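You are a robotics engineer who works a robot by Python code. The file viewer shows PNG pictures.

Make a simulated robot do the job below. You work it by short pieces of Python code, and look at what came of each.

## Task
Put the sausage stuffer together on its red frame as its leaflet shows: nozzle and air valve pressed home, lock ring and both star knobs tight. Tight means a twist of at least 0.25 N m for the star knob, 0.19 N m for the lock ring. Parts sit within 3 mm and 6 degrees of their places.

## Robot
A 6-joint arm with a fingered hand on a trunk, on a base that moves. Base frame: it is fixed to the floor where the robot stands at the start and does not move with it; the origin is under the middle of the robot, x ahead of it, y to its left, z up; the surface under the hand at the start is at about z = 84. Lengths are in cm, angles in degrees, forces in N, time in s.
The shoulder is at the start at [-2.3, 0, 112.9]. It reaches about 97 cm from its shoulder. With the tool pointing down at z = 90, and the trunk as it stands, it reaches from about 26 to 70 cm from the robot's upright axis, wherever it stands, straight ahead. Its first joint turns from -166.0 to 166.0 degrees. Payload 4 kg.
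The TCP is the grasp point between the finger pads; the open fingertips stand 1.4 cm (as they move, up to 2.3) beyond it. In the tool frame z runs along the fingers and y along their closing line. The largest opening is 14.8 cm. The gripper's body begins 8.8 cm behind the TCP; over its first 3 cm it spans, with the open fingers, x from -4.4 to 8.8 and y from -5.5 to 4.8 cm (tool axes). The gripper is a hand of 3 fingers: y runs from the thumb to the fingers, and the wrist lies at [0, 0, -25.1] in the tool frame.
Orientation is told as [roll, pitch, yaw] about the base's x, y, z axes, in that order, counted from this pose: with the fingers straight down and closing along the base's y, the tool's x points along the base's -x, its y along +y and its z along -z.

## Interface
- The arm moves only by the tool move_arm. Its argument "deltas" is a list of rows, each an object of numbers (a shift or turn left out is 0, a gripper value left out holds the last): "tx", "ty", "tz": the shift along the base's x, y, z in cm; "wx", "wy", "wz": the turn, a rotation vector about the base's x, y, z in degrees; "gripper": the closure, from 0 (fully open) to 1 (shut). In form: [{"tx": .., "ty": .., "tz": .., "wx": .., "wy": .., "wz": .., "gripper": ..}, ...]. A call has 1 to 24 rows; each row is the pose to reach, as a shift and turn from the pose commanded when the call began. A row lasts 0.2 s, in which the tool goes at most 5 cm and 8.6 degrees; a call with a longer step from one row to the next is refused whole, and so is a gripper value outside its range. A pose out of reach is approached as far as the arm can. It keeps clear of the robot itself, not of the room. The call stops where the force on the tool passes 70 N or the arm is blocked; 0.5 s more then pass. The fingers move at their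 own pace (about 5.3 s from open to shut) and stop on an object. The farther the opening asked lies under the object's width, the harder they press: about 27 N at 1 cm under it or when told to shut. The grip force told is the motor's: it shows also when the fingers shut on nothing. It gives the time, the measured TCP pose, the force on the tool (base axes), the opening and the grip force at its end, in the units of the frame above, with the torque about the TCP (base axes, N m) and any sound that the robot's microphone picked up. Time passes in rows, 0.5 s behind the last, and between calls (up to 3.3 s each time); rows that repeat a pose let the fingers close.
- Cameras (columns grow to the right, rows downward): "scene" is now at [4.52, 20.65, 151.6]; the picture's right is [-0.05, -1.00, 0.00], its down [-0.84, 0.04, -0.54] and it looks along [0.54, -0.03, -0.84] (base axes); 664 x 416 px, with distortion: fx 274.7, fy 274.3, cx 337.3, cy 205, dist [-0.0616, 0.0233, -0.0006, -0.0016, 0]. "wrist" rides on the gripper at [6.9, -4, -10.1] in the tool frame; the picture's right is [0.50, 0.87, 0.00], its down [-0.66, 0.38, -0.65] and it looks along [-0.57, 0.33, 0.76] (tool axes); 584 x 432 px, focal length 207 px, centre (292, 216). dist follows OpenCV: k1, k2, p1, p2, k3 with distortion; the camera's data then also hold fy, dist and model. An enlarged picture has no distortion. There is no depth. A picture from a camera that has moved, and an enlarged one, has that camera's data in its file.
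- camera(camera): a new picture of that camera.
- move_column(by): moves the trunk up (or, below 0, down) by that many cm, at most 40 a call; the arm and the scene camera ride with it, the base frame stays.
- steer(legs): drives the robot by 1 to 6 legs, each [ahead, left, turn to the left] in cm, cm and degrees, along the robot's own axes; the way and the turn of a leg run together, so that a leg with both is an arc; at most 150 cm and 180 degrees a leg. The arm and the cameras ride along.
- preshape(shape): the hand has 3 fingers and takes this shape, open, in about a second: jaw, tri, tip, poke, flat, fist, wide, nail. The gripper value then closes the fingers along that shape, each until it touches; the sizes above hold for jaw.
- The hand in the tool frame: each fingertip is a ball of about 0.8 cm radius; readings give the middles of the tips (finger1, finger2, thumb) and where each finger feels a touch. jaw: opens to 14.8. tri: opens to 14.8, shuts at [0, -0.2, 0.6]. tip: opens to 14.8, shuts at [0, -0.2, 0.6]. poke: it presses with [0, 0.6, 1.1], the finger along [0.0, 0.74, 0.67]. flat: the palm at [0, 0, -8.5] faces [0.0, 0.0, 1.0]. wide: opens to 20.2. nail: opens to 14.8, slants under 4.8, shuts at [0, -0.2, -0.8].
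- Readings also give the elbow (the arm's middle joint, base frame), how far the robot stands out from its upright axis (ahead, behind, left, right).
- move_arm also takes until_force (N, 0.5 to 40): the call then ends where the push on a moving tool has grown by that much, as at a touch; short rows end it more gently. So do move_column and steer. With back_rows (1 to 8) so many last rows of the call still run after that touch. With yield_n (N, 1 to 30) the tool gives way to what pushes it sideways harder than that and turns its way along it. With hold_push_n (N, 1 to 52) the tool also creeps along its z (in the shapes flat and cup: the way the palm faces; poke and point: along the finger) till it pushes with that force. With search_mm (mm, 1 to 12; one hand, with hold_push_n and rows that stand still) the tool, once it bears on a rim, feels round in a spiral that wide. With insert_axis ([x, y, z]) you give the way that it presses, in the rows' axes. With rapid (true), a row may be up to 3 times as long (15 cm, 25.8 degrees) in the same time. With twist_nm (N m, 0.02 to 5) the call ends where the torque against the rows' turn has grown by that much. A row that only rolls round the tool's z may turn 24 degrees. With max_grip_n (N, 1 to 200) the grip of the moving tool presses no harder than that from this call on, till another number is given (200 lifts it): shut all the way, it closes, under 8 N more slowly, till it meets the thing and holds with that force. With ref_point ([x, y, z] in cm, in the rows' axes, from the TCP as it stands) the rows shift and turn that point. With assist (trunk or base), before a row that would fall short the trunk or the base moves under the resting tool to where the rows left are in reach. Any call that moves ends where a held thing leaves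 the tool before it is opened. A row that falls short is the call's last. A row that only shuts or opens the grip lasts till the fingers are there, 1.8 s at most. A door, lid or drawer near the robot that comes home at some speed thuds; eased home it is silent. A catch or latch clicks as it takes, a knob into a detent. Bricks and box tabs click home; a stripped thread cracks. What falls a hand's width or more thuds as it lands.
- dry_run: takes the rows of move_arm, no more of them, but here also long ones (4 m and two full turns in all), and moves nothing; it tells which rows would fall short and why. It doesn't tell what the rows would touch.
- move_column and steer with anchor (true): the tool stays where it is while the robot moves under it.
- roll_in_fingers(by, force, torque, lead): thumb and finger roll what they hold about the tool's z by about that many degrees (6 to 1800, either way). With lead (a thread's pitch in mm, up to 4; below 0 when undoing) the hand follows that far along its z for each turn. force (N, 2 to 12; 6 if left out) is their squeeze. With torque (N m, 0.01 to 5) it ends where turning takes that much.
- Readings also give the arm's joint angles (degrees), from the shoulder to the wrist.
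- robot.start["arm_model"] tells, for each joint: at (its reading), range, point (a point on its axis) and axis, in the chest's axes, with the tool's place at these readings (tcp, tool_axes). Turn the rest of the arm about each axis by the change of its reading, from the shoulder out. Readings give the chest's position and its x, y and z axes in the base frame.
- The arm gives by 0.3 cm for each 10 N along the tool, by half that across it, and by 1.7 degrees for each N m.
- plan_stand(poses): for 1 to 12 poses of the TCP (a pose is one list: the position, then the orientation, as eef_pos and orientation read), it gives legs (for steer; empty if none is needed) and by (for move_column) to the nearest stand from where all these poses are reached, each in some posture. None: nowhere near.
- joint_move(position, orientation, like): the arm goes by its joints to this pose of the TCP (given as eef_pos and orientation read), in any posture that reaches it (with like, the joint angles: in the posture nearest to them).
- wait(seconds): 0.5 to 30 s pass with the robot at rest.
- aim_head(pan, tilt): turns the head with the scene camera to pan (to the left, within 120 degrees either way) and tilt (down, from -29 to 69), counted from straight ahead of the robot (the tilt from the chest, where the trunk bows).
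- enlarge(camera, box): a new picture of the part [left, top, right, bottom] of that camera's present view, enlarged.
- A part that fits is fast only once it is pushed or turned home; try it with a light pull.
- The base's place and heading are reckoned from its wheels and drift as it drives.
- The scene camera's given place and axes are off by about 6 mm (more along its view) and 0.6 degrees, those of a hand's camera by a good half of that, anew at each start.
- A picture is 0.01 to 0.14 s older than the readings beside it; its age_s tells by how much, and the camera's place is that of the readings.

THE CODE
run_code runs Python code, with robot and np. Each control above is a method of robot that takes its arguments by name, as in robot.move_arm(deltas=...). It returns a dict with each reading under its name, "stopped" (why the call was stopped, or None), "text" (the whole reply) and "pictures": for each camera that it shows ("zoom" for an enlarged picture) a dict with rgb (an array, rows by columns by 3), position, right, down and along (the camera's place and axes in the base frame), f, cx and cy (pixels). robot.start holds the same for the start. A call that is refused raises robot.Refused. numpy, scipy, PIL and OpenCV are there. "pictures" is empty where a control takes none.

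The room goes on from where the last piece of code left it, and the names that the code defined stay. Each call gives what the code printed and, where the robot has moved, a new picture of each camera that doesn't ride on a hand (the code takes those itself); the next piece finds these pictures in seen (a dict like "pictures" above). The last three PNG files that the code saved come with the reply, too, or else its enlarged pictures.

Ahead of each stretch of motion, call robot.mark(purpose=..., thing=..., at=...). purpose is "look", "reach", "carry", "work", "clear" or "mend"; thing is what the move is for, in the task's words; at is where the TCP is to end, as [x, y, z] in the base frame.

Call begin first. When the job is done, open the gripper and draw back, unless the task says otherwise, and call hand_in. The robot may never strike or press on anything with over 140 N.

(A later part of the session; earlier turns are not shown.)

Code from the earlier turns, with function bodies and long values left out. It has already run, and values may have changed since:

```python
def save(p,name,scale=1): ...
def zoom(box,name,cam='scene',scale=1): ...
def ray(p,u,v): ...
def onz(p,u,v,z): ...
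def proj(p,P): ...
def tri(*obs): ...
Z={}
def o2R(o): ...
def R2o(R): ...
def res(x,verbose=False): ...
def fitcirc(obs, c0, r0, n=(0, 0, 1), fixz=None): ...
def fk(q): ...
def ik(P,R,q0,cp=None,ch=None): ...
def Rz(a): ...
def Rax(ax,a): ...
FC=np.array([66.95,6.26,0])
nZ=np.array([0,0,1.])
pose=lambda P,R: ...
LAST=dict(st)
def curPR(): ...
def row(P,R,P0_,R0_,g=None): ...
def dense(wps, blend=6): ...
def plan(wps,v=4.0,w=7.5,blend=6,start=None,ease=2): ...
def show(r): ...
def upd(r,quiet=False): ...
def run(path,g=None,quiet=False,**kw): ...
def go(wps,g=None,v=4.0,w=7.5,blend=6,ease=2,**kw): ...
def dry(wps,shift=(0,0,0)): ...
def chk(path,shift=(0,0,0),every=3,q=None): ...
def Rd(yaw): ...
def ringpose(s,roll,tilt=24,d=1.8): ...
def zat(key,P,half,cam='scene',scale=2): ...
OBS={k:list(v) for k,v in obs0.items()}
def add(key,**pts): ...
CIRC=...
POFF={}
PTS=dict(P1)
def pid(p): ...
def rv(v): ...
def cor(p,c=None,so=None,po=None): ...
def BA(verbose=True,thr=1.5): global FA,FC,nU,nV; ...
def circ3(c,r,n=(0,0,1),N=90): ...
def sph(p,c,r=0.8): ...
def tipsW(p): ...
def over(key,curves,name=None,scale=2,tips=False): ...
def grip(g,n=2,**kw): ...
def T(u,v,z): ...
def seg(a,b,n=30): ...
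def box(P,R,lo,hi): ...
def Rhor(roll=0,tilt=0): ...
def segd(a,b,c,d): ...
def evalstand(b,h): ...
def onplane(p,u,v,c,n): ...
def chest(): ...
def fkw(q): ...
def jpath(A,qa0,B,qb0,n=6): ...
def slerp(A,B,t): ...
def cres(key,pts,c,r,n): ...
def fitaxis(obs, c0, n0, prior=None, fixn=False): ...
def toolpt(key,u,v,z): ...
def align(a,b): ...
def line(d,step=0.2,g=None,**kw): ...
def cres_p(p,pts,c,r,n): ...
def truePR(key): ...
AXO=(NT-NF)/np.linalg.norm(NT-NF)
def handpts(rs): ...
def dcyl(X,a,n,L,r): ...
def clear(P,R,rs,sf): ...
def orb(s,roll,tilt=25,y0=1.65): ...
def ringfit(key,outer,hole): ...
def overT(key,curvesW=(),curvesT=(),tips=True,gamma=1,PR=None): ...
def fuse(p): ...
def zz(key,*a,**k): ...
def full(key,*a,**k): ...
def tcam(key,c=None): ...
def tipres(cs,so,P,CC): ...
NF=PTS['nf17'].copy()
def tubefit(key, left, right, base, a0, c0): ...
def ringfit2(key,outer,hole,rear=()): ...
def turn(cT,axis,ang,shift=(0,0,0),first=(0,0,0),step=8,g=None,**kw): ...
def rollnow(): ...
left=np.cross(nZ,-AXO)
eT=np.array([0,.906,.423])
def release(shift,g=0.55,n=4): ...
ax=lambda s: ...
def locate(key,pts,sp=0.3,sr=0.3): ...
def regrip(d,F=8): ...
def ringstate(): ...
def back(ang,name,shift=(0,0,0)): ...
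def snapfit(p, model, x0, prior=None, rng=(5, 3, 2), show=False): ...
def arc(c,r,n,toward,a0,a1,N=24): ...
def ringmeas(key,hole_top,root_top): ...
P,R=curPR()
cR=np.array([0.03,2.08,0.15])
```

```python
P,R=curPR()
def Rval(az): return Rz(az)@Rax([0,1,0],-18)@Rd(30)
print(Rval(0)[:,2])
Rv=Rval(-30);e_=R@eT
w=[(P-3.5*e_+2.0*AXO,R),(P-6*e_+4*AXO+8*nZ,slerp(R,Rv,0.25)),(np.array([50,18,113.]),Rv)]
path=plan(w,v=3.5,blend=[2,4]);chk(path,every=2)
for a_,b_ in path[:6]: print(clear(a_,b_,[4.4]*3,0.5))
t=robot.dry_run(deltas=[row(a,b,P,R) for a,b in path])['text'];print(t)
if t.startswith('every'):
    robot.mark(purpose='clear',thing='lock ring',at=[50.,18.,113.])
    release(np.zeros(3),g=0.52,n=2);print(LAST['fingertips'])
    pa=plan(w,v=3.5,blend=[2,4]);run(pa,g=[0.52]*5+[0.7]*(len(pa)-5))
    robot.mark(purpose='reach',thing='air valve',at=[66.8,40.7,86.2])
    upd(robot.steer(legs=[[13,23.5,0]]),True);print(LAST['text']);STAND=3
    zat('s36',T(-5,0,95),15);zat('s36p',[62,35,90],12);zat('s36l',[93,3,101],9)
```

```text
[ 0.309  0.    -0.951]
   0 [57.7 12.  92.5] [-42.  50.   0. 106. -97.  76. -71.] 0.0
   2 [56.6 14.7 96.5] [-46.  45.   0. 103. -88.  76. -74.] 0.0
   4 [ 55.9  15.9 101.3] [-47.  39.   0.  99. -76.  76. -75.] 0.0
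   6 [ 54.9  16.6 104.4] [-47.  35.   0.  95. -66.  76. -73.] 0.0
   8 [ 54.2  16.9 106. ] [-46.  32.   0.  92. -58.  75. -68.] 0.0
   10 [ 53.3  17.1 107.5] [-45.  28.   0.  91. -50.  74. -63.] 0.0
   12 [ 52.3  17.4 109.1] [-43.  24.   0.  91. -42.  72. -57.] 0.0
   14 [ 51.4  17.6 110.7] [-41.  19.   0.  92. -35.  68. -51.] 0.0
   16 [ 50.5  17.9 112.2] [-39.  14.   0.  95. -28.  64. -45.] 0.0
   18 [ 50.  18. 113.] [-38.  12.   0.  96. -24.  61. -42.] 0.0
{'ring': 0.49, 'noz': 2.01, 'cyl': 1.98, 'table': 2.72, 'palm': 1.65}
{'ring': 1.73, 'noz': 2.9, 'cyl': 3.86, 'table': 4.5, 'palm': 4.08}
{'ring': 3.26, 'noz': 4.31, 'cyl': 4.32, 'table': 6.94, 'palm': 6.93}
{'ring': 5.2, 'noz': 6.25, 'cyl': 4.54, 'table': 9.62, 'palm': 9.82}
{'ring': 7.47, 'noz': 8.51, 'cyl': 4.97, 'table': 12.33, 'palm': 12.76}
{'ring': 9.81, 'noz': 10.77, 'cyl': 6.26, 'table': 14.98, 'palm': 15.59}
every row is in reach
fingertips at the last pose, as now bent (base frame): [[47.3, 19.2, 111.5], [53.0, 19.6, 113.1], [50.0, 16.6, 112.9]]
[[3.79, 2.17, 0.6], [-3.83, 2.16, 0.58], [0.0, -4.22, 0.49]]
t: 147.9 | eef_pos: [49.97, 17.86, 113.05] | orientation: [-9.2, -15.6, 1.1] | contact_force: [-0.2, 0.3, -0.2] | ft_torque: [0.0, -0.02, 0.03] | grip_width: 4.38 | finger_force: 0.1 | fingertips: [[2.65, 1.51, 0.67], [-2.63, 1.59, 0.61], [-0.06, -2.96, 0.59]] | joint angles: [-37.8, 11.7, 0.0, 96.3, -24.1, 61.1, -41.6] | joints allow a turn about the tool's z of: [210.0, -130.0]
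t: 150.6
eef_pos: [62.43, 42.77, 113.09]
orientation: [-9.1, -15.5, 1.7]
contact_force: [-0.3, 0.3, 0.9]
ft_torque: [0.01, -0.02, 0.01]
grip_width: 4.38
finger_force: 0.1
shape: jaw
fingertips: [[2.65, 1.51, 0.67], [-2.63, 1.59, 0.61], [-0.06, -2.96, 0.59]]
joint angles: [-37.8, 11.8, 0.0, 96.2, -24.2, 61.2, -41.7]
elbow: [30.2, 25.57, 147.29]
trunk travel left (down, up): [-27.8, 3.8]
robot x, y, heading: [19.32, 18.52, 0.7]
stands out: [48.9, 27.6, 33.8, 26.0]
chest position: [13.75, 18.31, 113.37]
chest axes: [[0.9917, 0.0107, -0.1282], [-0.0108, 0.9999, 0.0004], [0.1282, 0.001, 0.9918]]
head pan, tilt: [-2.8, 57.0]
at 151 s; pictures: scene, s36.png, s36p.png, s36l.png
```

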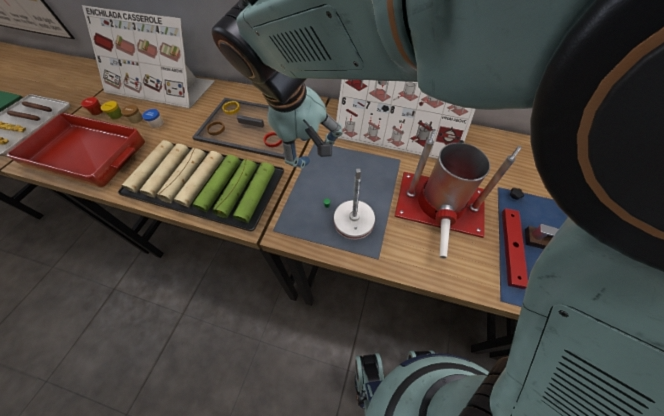

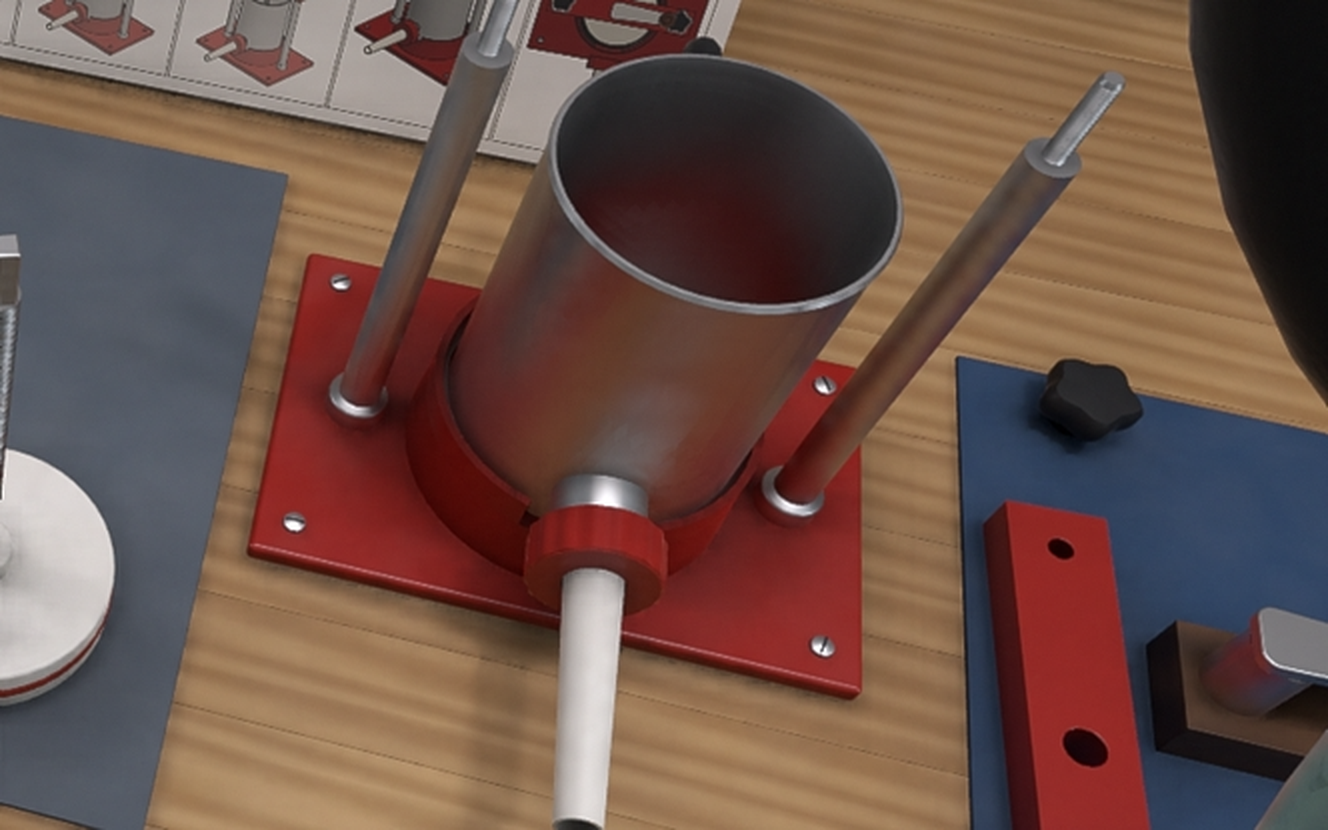

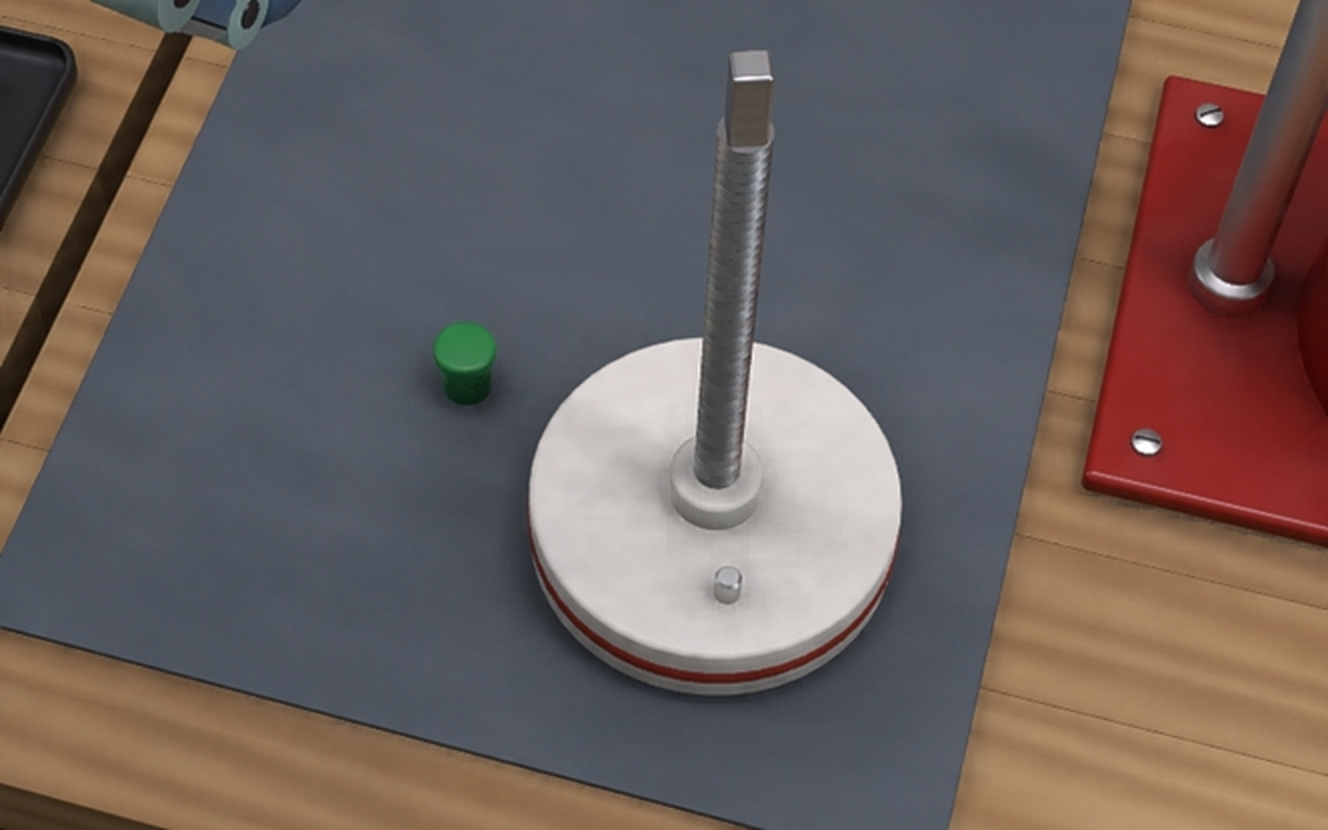

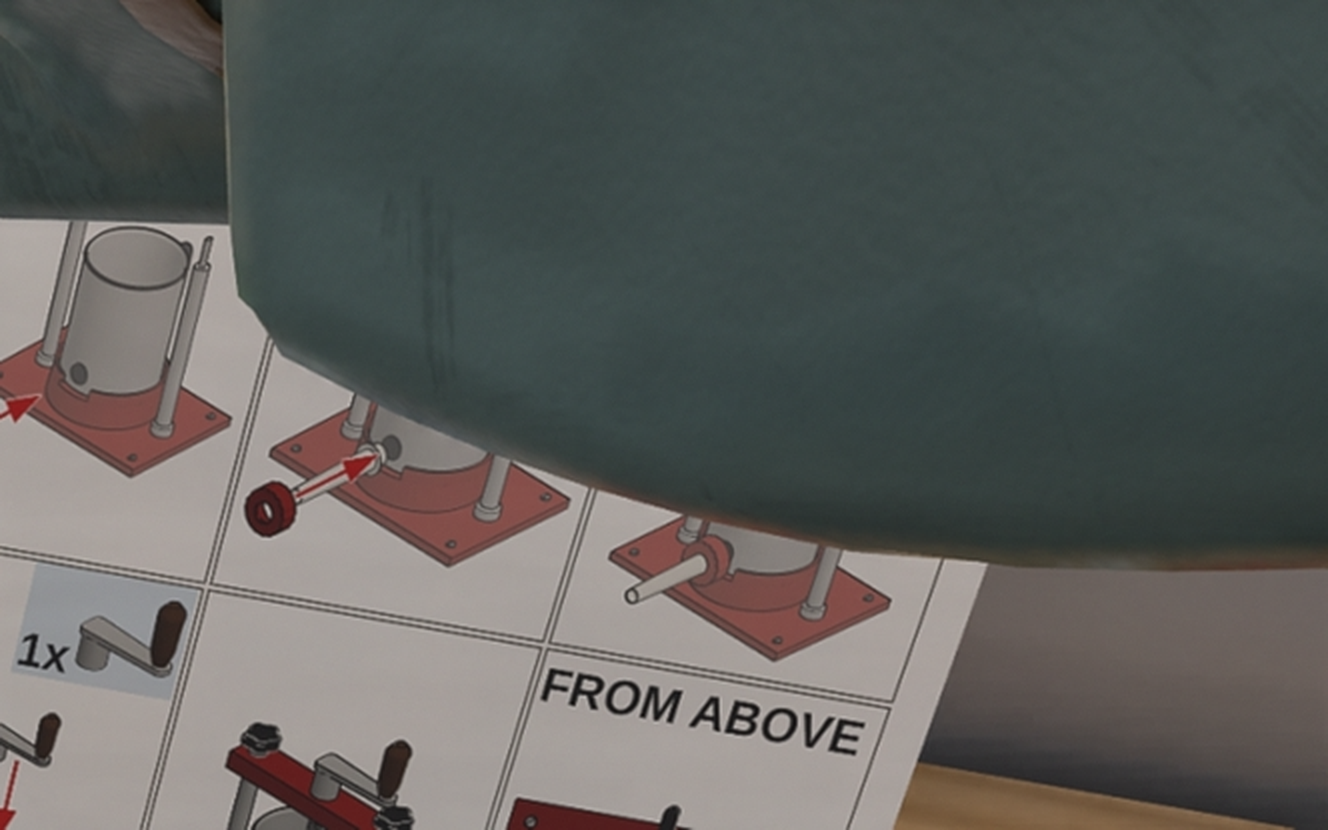

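```python
add('s36',screwFL=(294,521),screwFR=(823,646),screwBL=(341,282),screwBR=(825,384),matL_BR=(288,175),matR_BL=(957,356),barF=(1061,549),barM=(1085.5,747),studR=(1113,81),shoulderR=(1053,158),shoulderL=(489,51),knob1=(1096,392))
add('s36p',screwBL=(1210,114),screwFL=(1147,441),stem=(728,576),valve=(465,346),rodtop=(751,65))
BA(False)
print(fitcirc([('s36',[(549,155),(765,314),(904,213),(680,52)])],[66,7,102.7],6.1,fixz=CIRC['rim6']['x'][2]))
for k in ('stem','valve','rodtop','matL_BR'): print(k,PTS[k])
zat('w36',[62,35,88],13,'wrist');zat('w36l',[96,4,105],9,'wrist');zat('w36c',T(-3,0,98),16,'wrist')
```

```text
big s1_right blkFL [-1.602 -0.537]
   big w10f screwFR [ 0.602 -1.555]
   big w1_right blkFL [ 0.406 -1.986]
   big w6z valve [-0.653  2.13 ]
   big w_cyl studL [1.003 2.112]
   big w_cyl shoulderR [0.419 1.614]
   big w_cyl stem [-0.412  1.508]
cost 65.38537091630961 
scene [-0.275 -0.527  0.195  0.251 -0.297  0.01 ] [0.064 0.06  0.066 0.088 0.091 0.088] 
wrist [ 0.335  0.191 -0.318  0.34  -0.013 -0.096] [0.054 0.057 0.062 0.028 0.026 0.044] 
stands {3: array([0., 0., 0.]), 0: array([0.362, 0.584, 0.258]), 1: array([0.284, 0.183, 0.146]), 2: array([ 0.268,  0.183, -0.006])}
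cylrim [79.313 32.244 98.966  6.098]
cupin [66.549  7.16  89.17   6.299]
rim6 [ 66.664   7.165 102.706   6.108]
ringhole [ 35.796 -23.478  86.251   1.175]
FC [66.59   7.157  0.   ] FA -18.34703039452063
(array([ 66.546,   7.103, 102.706,   6.122]), array([-0.05,  0.05, -0.04,  0.04]))
stem [57.757 33.218 87.816]
valve [67.115 40.774 86.253]
rodtop [ 61.273  33.302 106.572]
matL_BR [83.942 16.351 84.033]
at 151 s; pictures: w36.png, w36l.png, w36c.png
```

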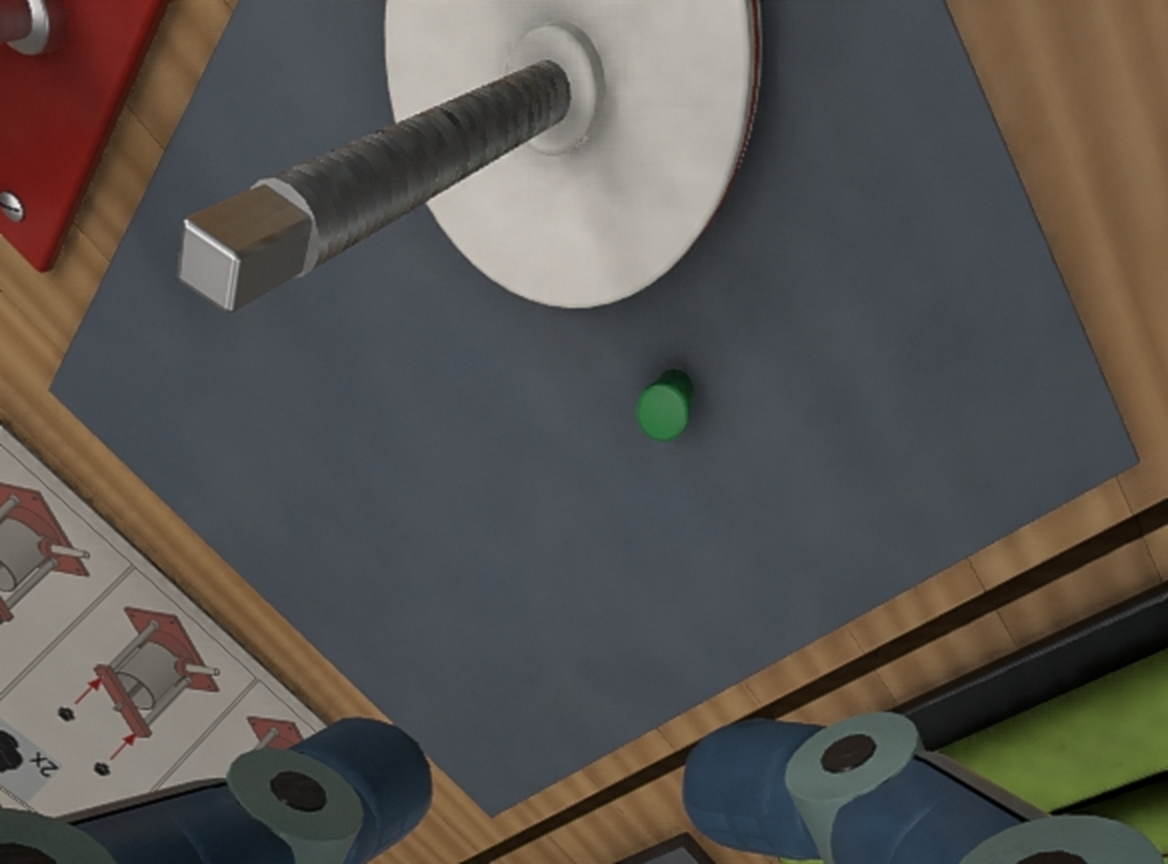

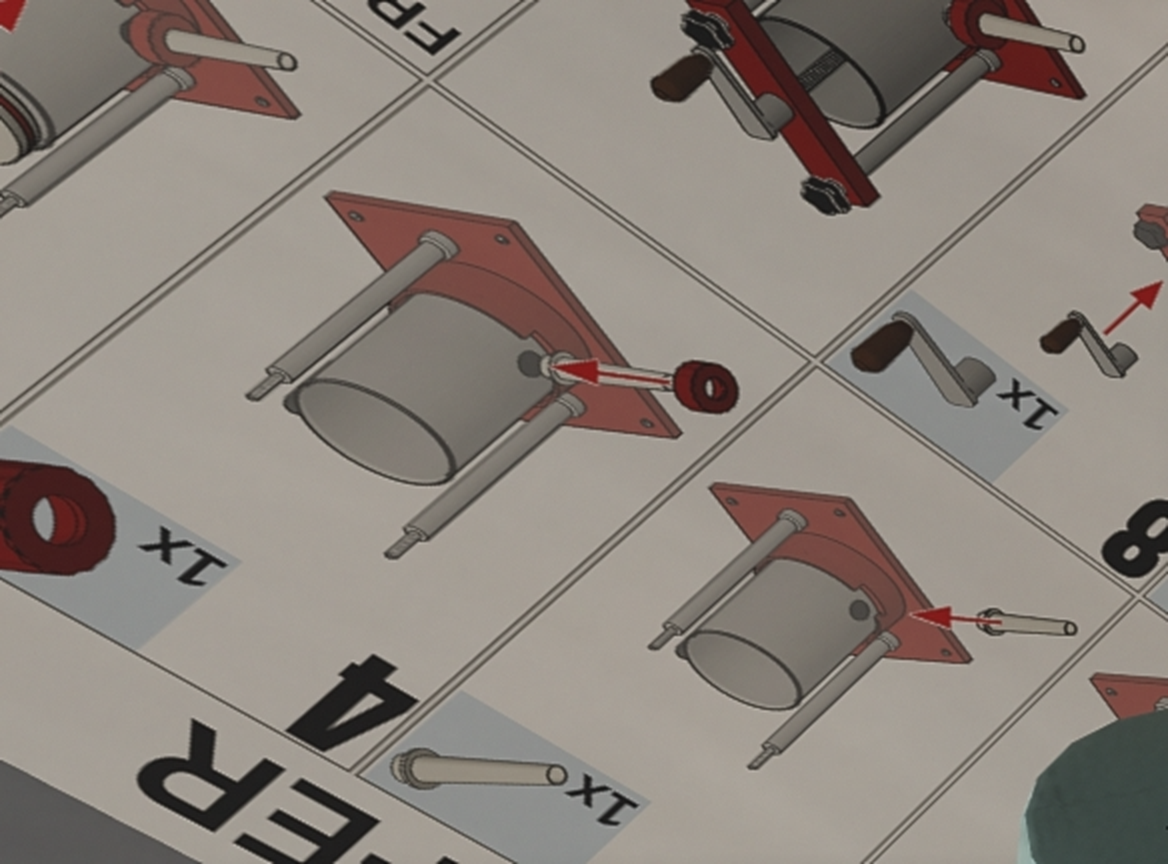

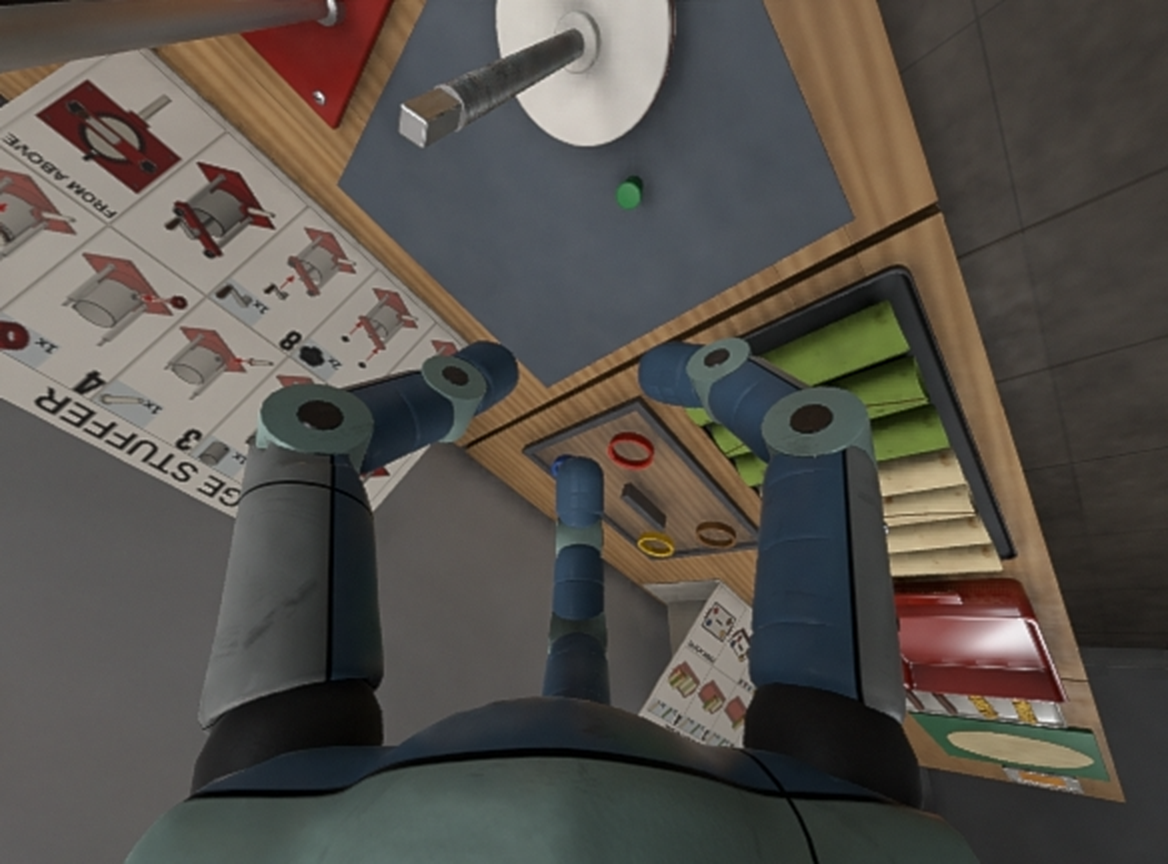

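```python
add('w36',rodtop=(207,264),valve=(662.5,412),matL_BR=(49,389),matL_BL=(492,818),screwBL=(9,207))
OBS['valve']=[o for o in OBS['valve'] if o[0] not in('w6z','w_cyl','s_left','w1_plate')]
add('s_out',valve=(456,634))
BA(False);V=PTS['valve'].copy();print(V,PTS['rodtop'])
Rv=Rval(-30)
go([(V+[0,0,8]-Rv@[0,0,.6],Rv),(V+[0,0,2.6]-Rv@[0,0,.6],Rv)],g=0.76,v=3.5,blend=3)
zat('w37',V,4.5,'wrist');zat('s37',V,5);full('w37f')
```

```text
big s1_right blkFL [-1.6   -0.541]
   big w10f screwFR [ 0.596 -1.545]
   big w1_right blkFL [ 0.401 -2.027]
   big w21f matL_BR [-1.522 -0.091]
   big w36 screwBL [ 1.894 -0.545]
   big w_cyl studL [1.01  2.175]
   big w_cyl shoulderR [0.444 1.608]
   big w_cyl stem [-0.483  1.732]
cost 65.73758844365273 
scene [-0.26  -0.522  0.204  0.234 -0.278 -0.009] [0.061 0.057 0.063 0.081 0.084 0.087] 
wrist [ 0.353  0.212 -0.305  0.331 -0.01  -0.093] [0.053 0.055 0.06  0.027 0.026 0.044] 
stands {3: array([0., 0., 0.]), 0: array([0.338, 0.616, 0.299]), 1: array([0.277, 0.22 , 0.181]), 2: array([0.251, 0.22 , 0.03 ])}
cylrim [79.306 32.294 98.96   6.104]
cupin [66.536  7.196 89.171  6.301]
rim6 [ 66.649   7.2   102.709   6.108]
ringhole [ 35.791 -23.466  86.244   1.175]
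FC [66.581  7.192  0.   ] FA -18.329858941568702
[67.013 40.799 86.459] [ 61.242  33.348 106.578]
t: 152.9 | eef_pos: [66.81, 40.93, 89.69] | orientation: [-9.1, -15.3, 1.2] | contact_force: [0.1, -1.0, -0.5] | ft_torque: [-0.02, -0.01, -0.02] | grip_width: 3.46 | finger_force: 0.1 | fingertips: [[2.2, 1.23, 0.6], [-2.18, 1.28, 0.63], [0.0, -2.62, 0.6]] | joint angles: [-30.9, 34.2, 0.0, 102.8, -37.0, 33.5, -28.3] | joints allow a turn about the tool's z of: [200.0, -140.0]
at 153 s; pictures: scene, w37.png, s37.png, w37f.png
```

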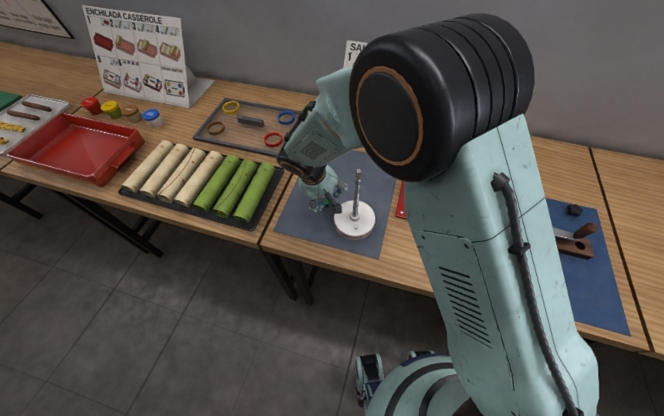

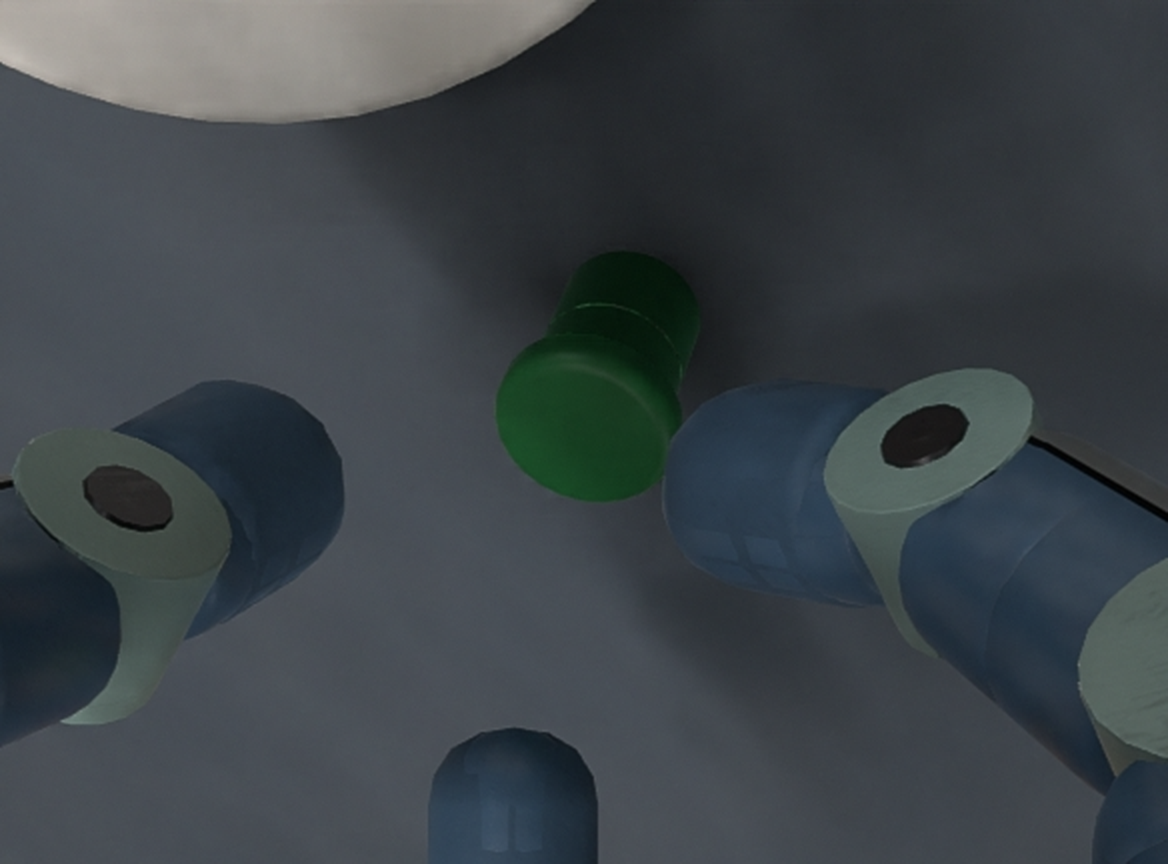

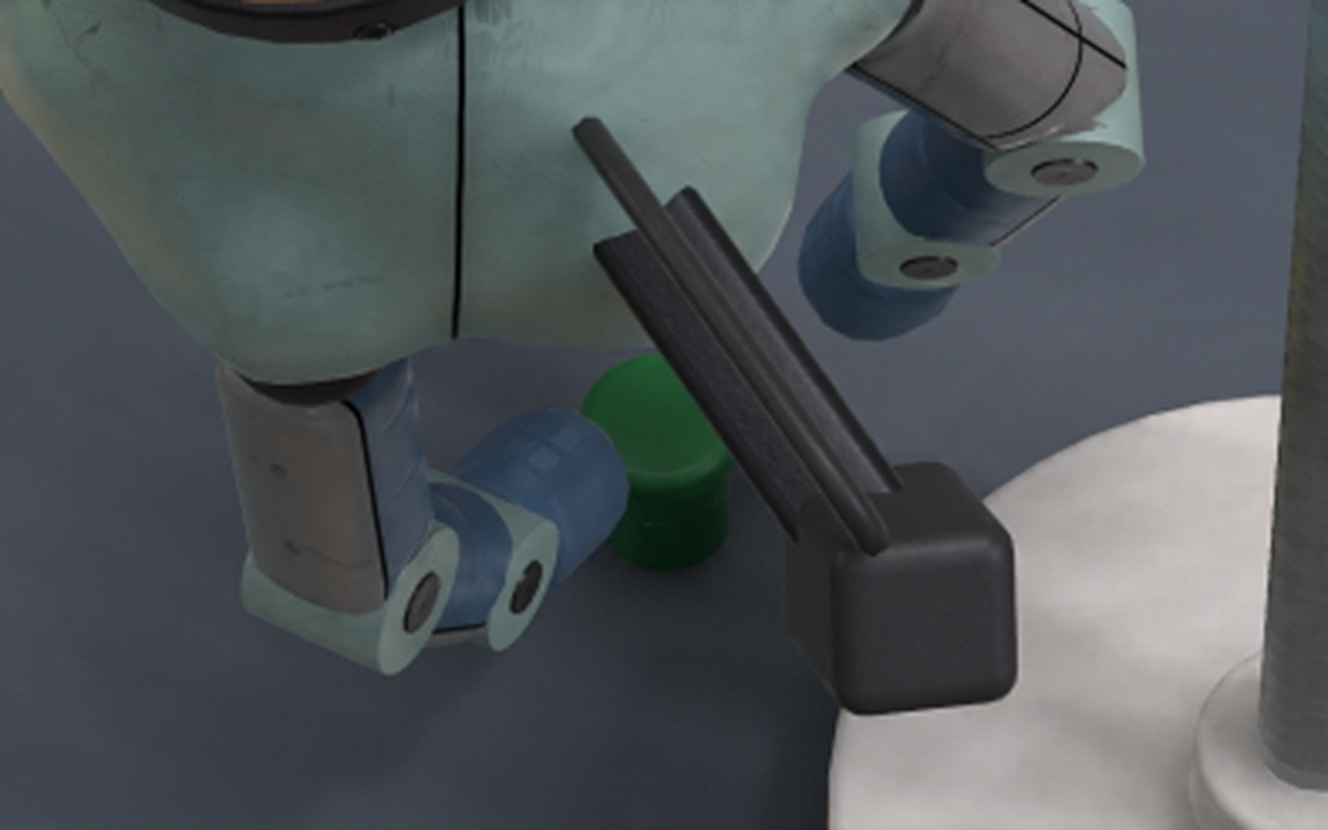

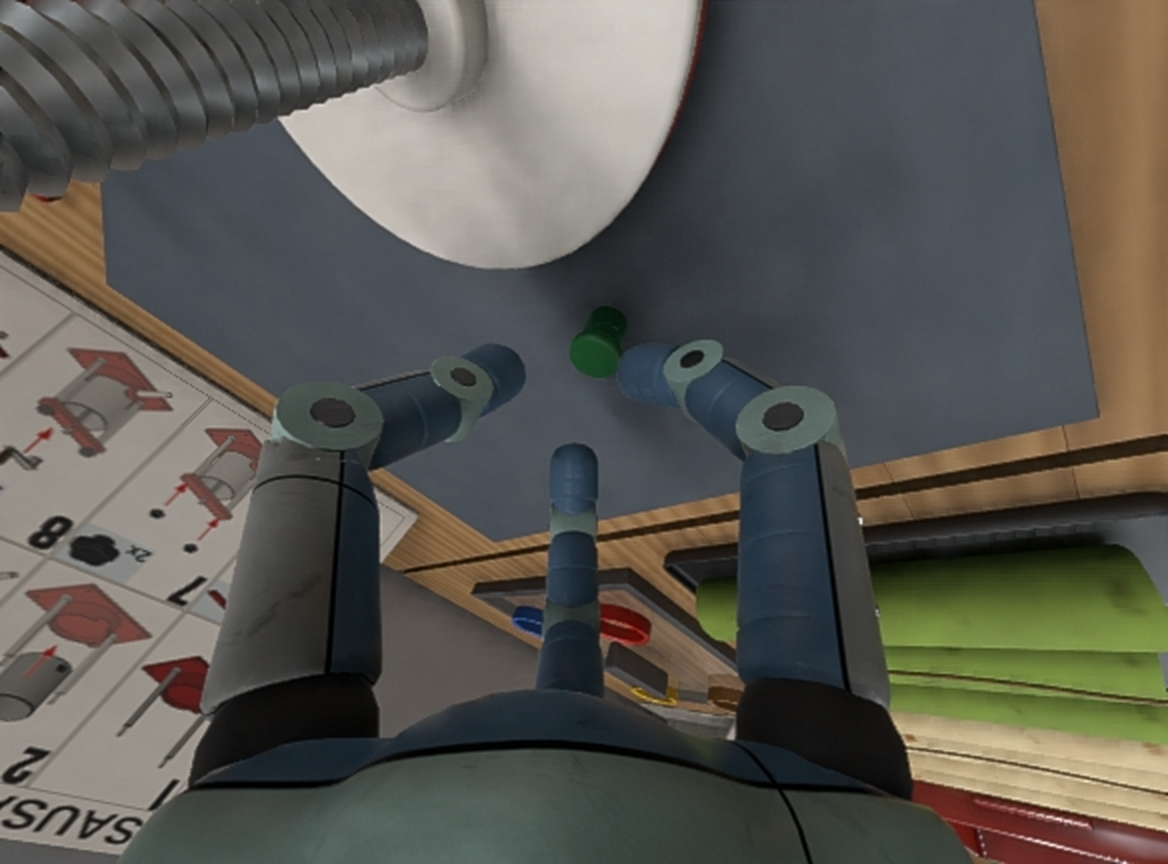

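```python
add('w37',valve=(583,429));add('w37f',matL_BR=(106,283),matL_BL=(494,541))
CIRC['vbase']=dict(x=[67,40.8,84.03,.8],obs=[('w37',[(625,251),(700,315),(672,269),(585,263)]),('s37',[(665,571),(729,520),(615,545)]),('s_out',[(478,756),(525,715),(433,725)])])
BA(False);V=PTS['valve'].copy();vb=CIRC['vbase']['x'];print(V,PTS['matL_BR'],POFF[pid(Z['w37'])]);Pt,Rt=truePR('w37');P,R=curPR();print(Pt,P)
vtop=Rt.T@(V-Pt);up=Rt.T@nZ;print(vtop)
def valvecurves(top,up): return [circ3(top,0.85,up),circ3(top-0.17*up,1.02,up),circ3(top-0.45*up,1.02,up),circ3(top-2.4*up,.82,up),circ3(top-1.3*up,.82,up)]
overT('w37',curvesT=valvecurves(vtop,up),gamma=.6);over('s_out',valvecurves(V,nZ))
```

```text
big s1_right blkFL [-1.608 -0.549]
   big w10f screwFR [ 0.599 -1.577]
   big w1_right blkFL [ 0.403 -2.034]
   big w21f matL_BR [-1.515 -0.144]
   big w36 screwBL [ 1.859 -0.592]
   big w_cyl studL [1.045 2.134]
   big w_cyl shoulderR [0.454 1.606]
   big w_cyl stem [-0.5    1.714]
cost 67.89113010265164 
scene [-0.26  -0.513  0.212  0.225 -0.279 -0.003] [0.061 0.056 0.062 0.08  0.084 0.086] 
wrist [ 0.355  0.222 -0.3    0.329 -0.012 -0.09 ] [0.053 0.053 0.059 0.027 0.025 0.044] 
stands {3: array([0., 0., 0.]), 0: array([0.309, 0.599, 0.27 ]), 1: array([0.245, 0.198, 0.153]), 2: array([0.216, 0.205, 0.006])}
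cylrim [79.279 32.262 98.964  6.103]
cupin [66.5    7.177 89.175  6.3  ]
rim6 [ 66.615   7.181 102.709   6.107]
ringhole [ 35.744 -23.466  86.243   1.175]
vbase [67.091 40.849 84.164  0.794]
FC [66.547  7.173  0.   ] FA -18.35956593567755
[66.985 40.783 86.465] [83.89  16.366 84.05 ] [-0.014  0.04  -0.002  0.011  0.004  0.022]
[66.88  40.855 89.614] [66.81 40.93 89.69]
[0.729 0.415 3.038]
at 153 s; pictures: w37_o.png, s_out_o.png
```

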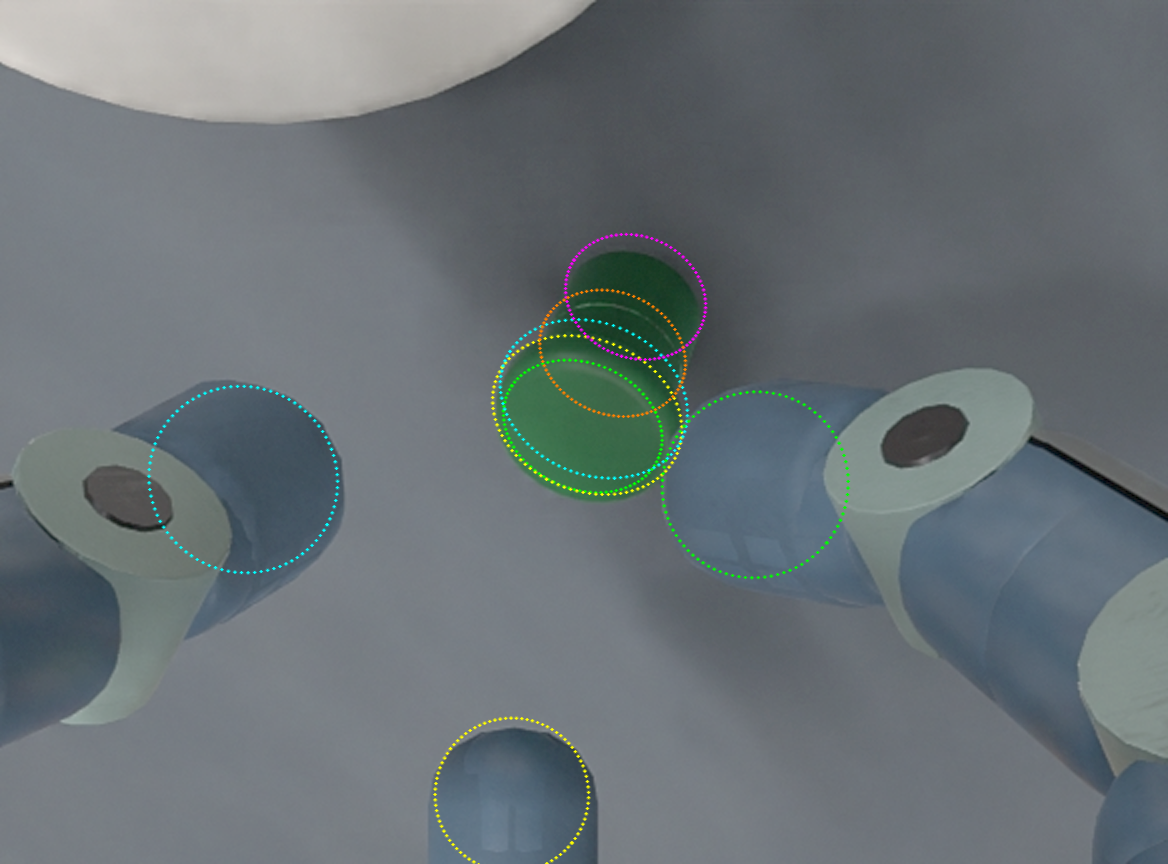

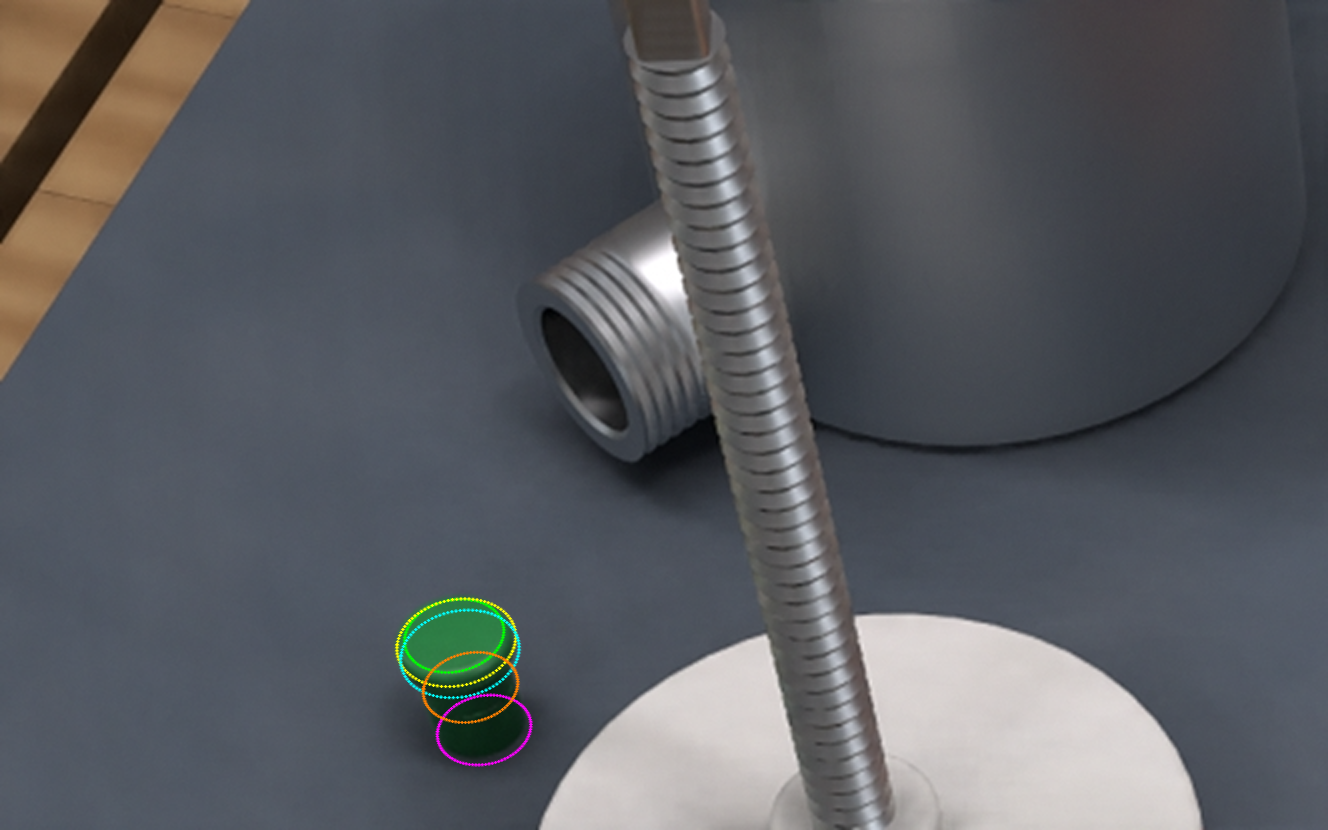

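```python
VB=np.array([67.06,40.83,84.08])
d=VB+[0,0,1.68]-(Pt+Rt@[0,0,.6]);print(d)
go([(P+d*[1,1,0.55],R),(P+d,R)],v=1.2,blend=.5,g=0.79)
grip(1.0,2,max_grip_n=6)
zat('w38',V-[0,0,.8],3.5,'wrist');zat('s38',V,5)
P,R=curPR();up=R.T@nZ;overT('w38',curvesT=valvecurves(np.array([0,0,.6])+0.6*up,up),gamma=.6)
```

```text
[ 0.022  0.067 -3.282]
t: 154.2 | eef_pos: [66.87, 40.83, 86.36] | orientation: [-9.1, -15.3, 1.2] | contact_force: [-0.2, -0.2, 0.8] | ft_torque: [0.03, 0.06, -0.01] | grip_width: 3.01 | finger_force: 0.0 | fingertips: [[2.01, 1.22, 0.45], [-2.01, 1.28, 0.6], [0.04, -2.37, 0.54]] | touch: [[1.93, 1.16, 1.39], -, -] | joint angles: [-30.7, 37.9, 0.0, 102.6, -40.5, 30.6, -24.4] | joints allow a turn about the tool's z of: [190.0, -150.0]
t: 155.8 | eef_pos: [66.88, 40.86, 86.32] | orientation: [-9.1, -15.3, 1.2] | contact_force: [0.2, 1.0, 0.5] | mean force: [-0.09, -0.08, 0.24] | ft_torque: [0.01, -0.01, 0.0] | grip_width: 1.18 | finger_force: 4.3 | fingertips: [[1.4, 0.7, 0.66], [-1.26, 0.66, 0.46], [0.02, -1.15, 0.67]] | touch: [[0.79, 0.62, 0.67], [-0.6, 0.5, 0.52], [0.06, -0.7, 0.48]] | joint angles: [-30.7, 37.9, 0.0, 102.6, -40.6, 30.6, -24.3] | joints allow a turn about the tool's z of: [190.0, -150.0]
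at 156 s; pictures: scene, w38.png, s38.png, w38_o.png
```

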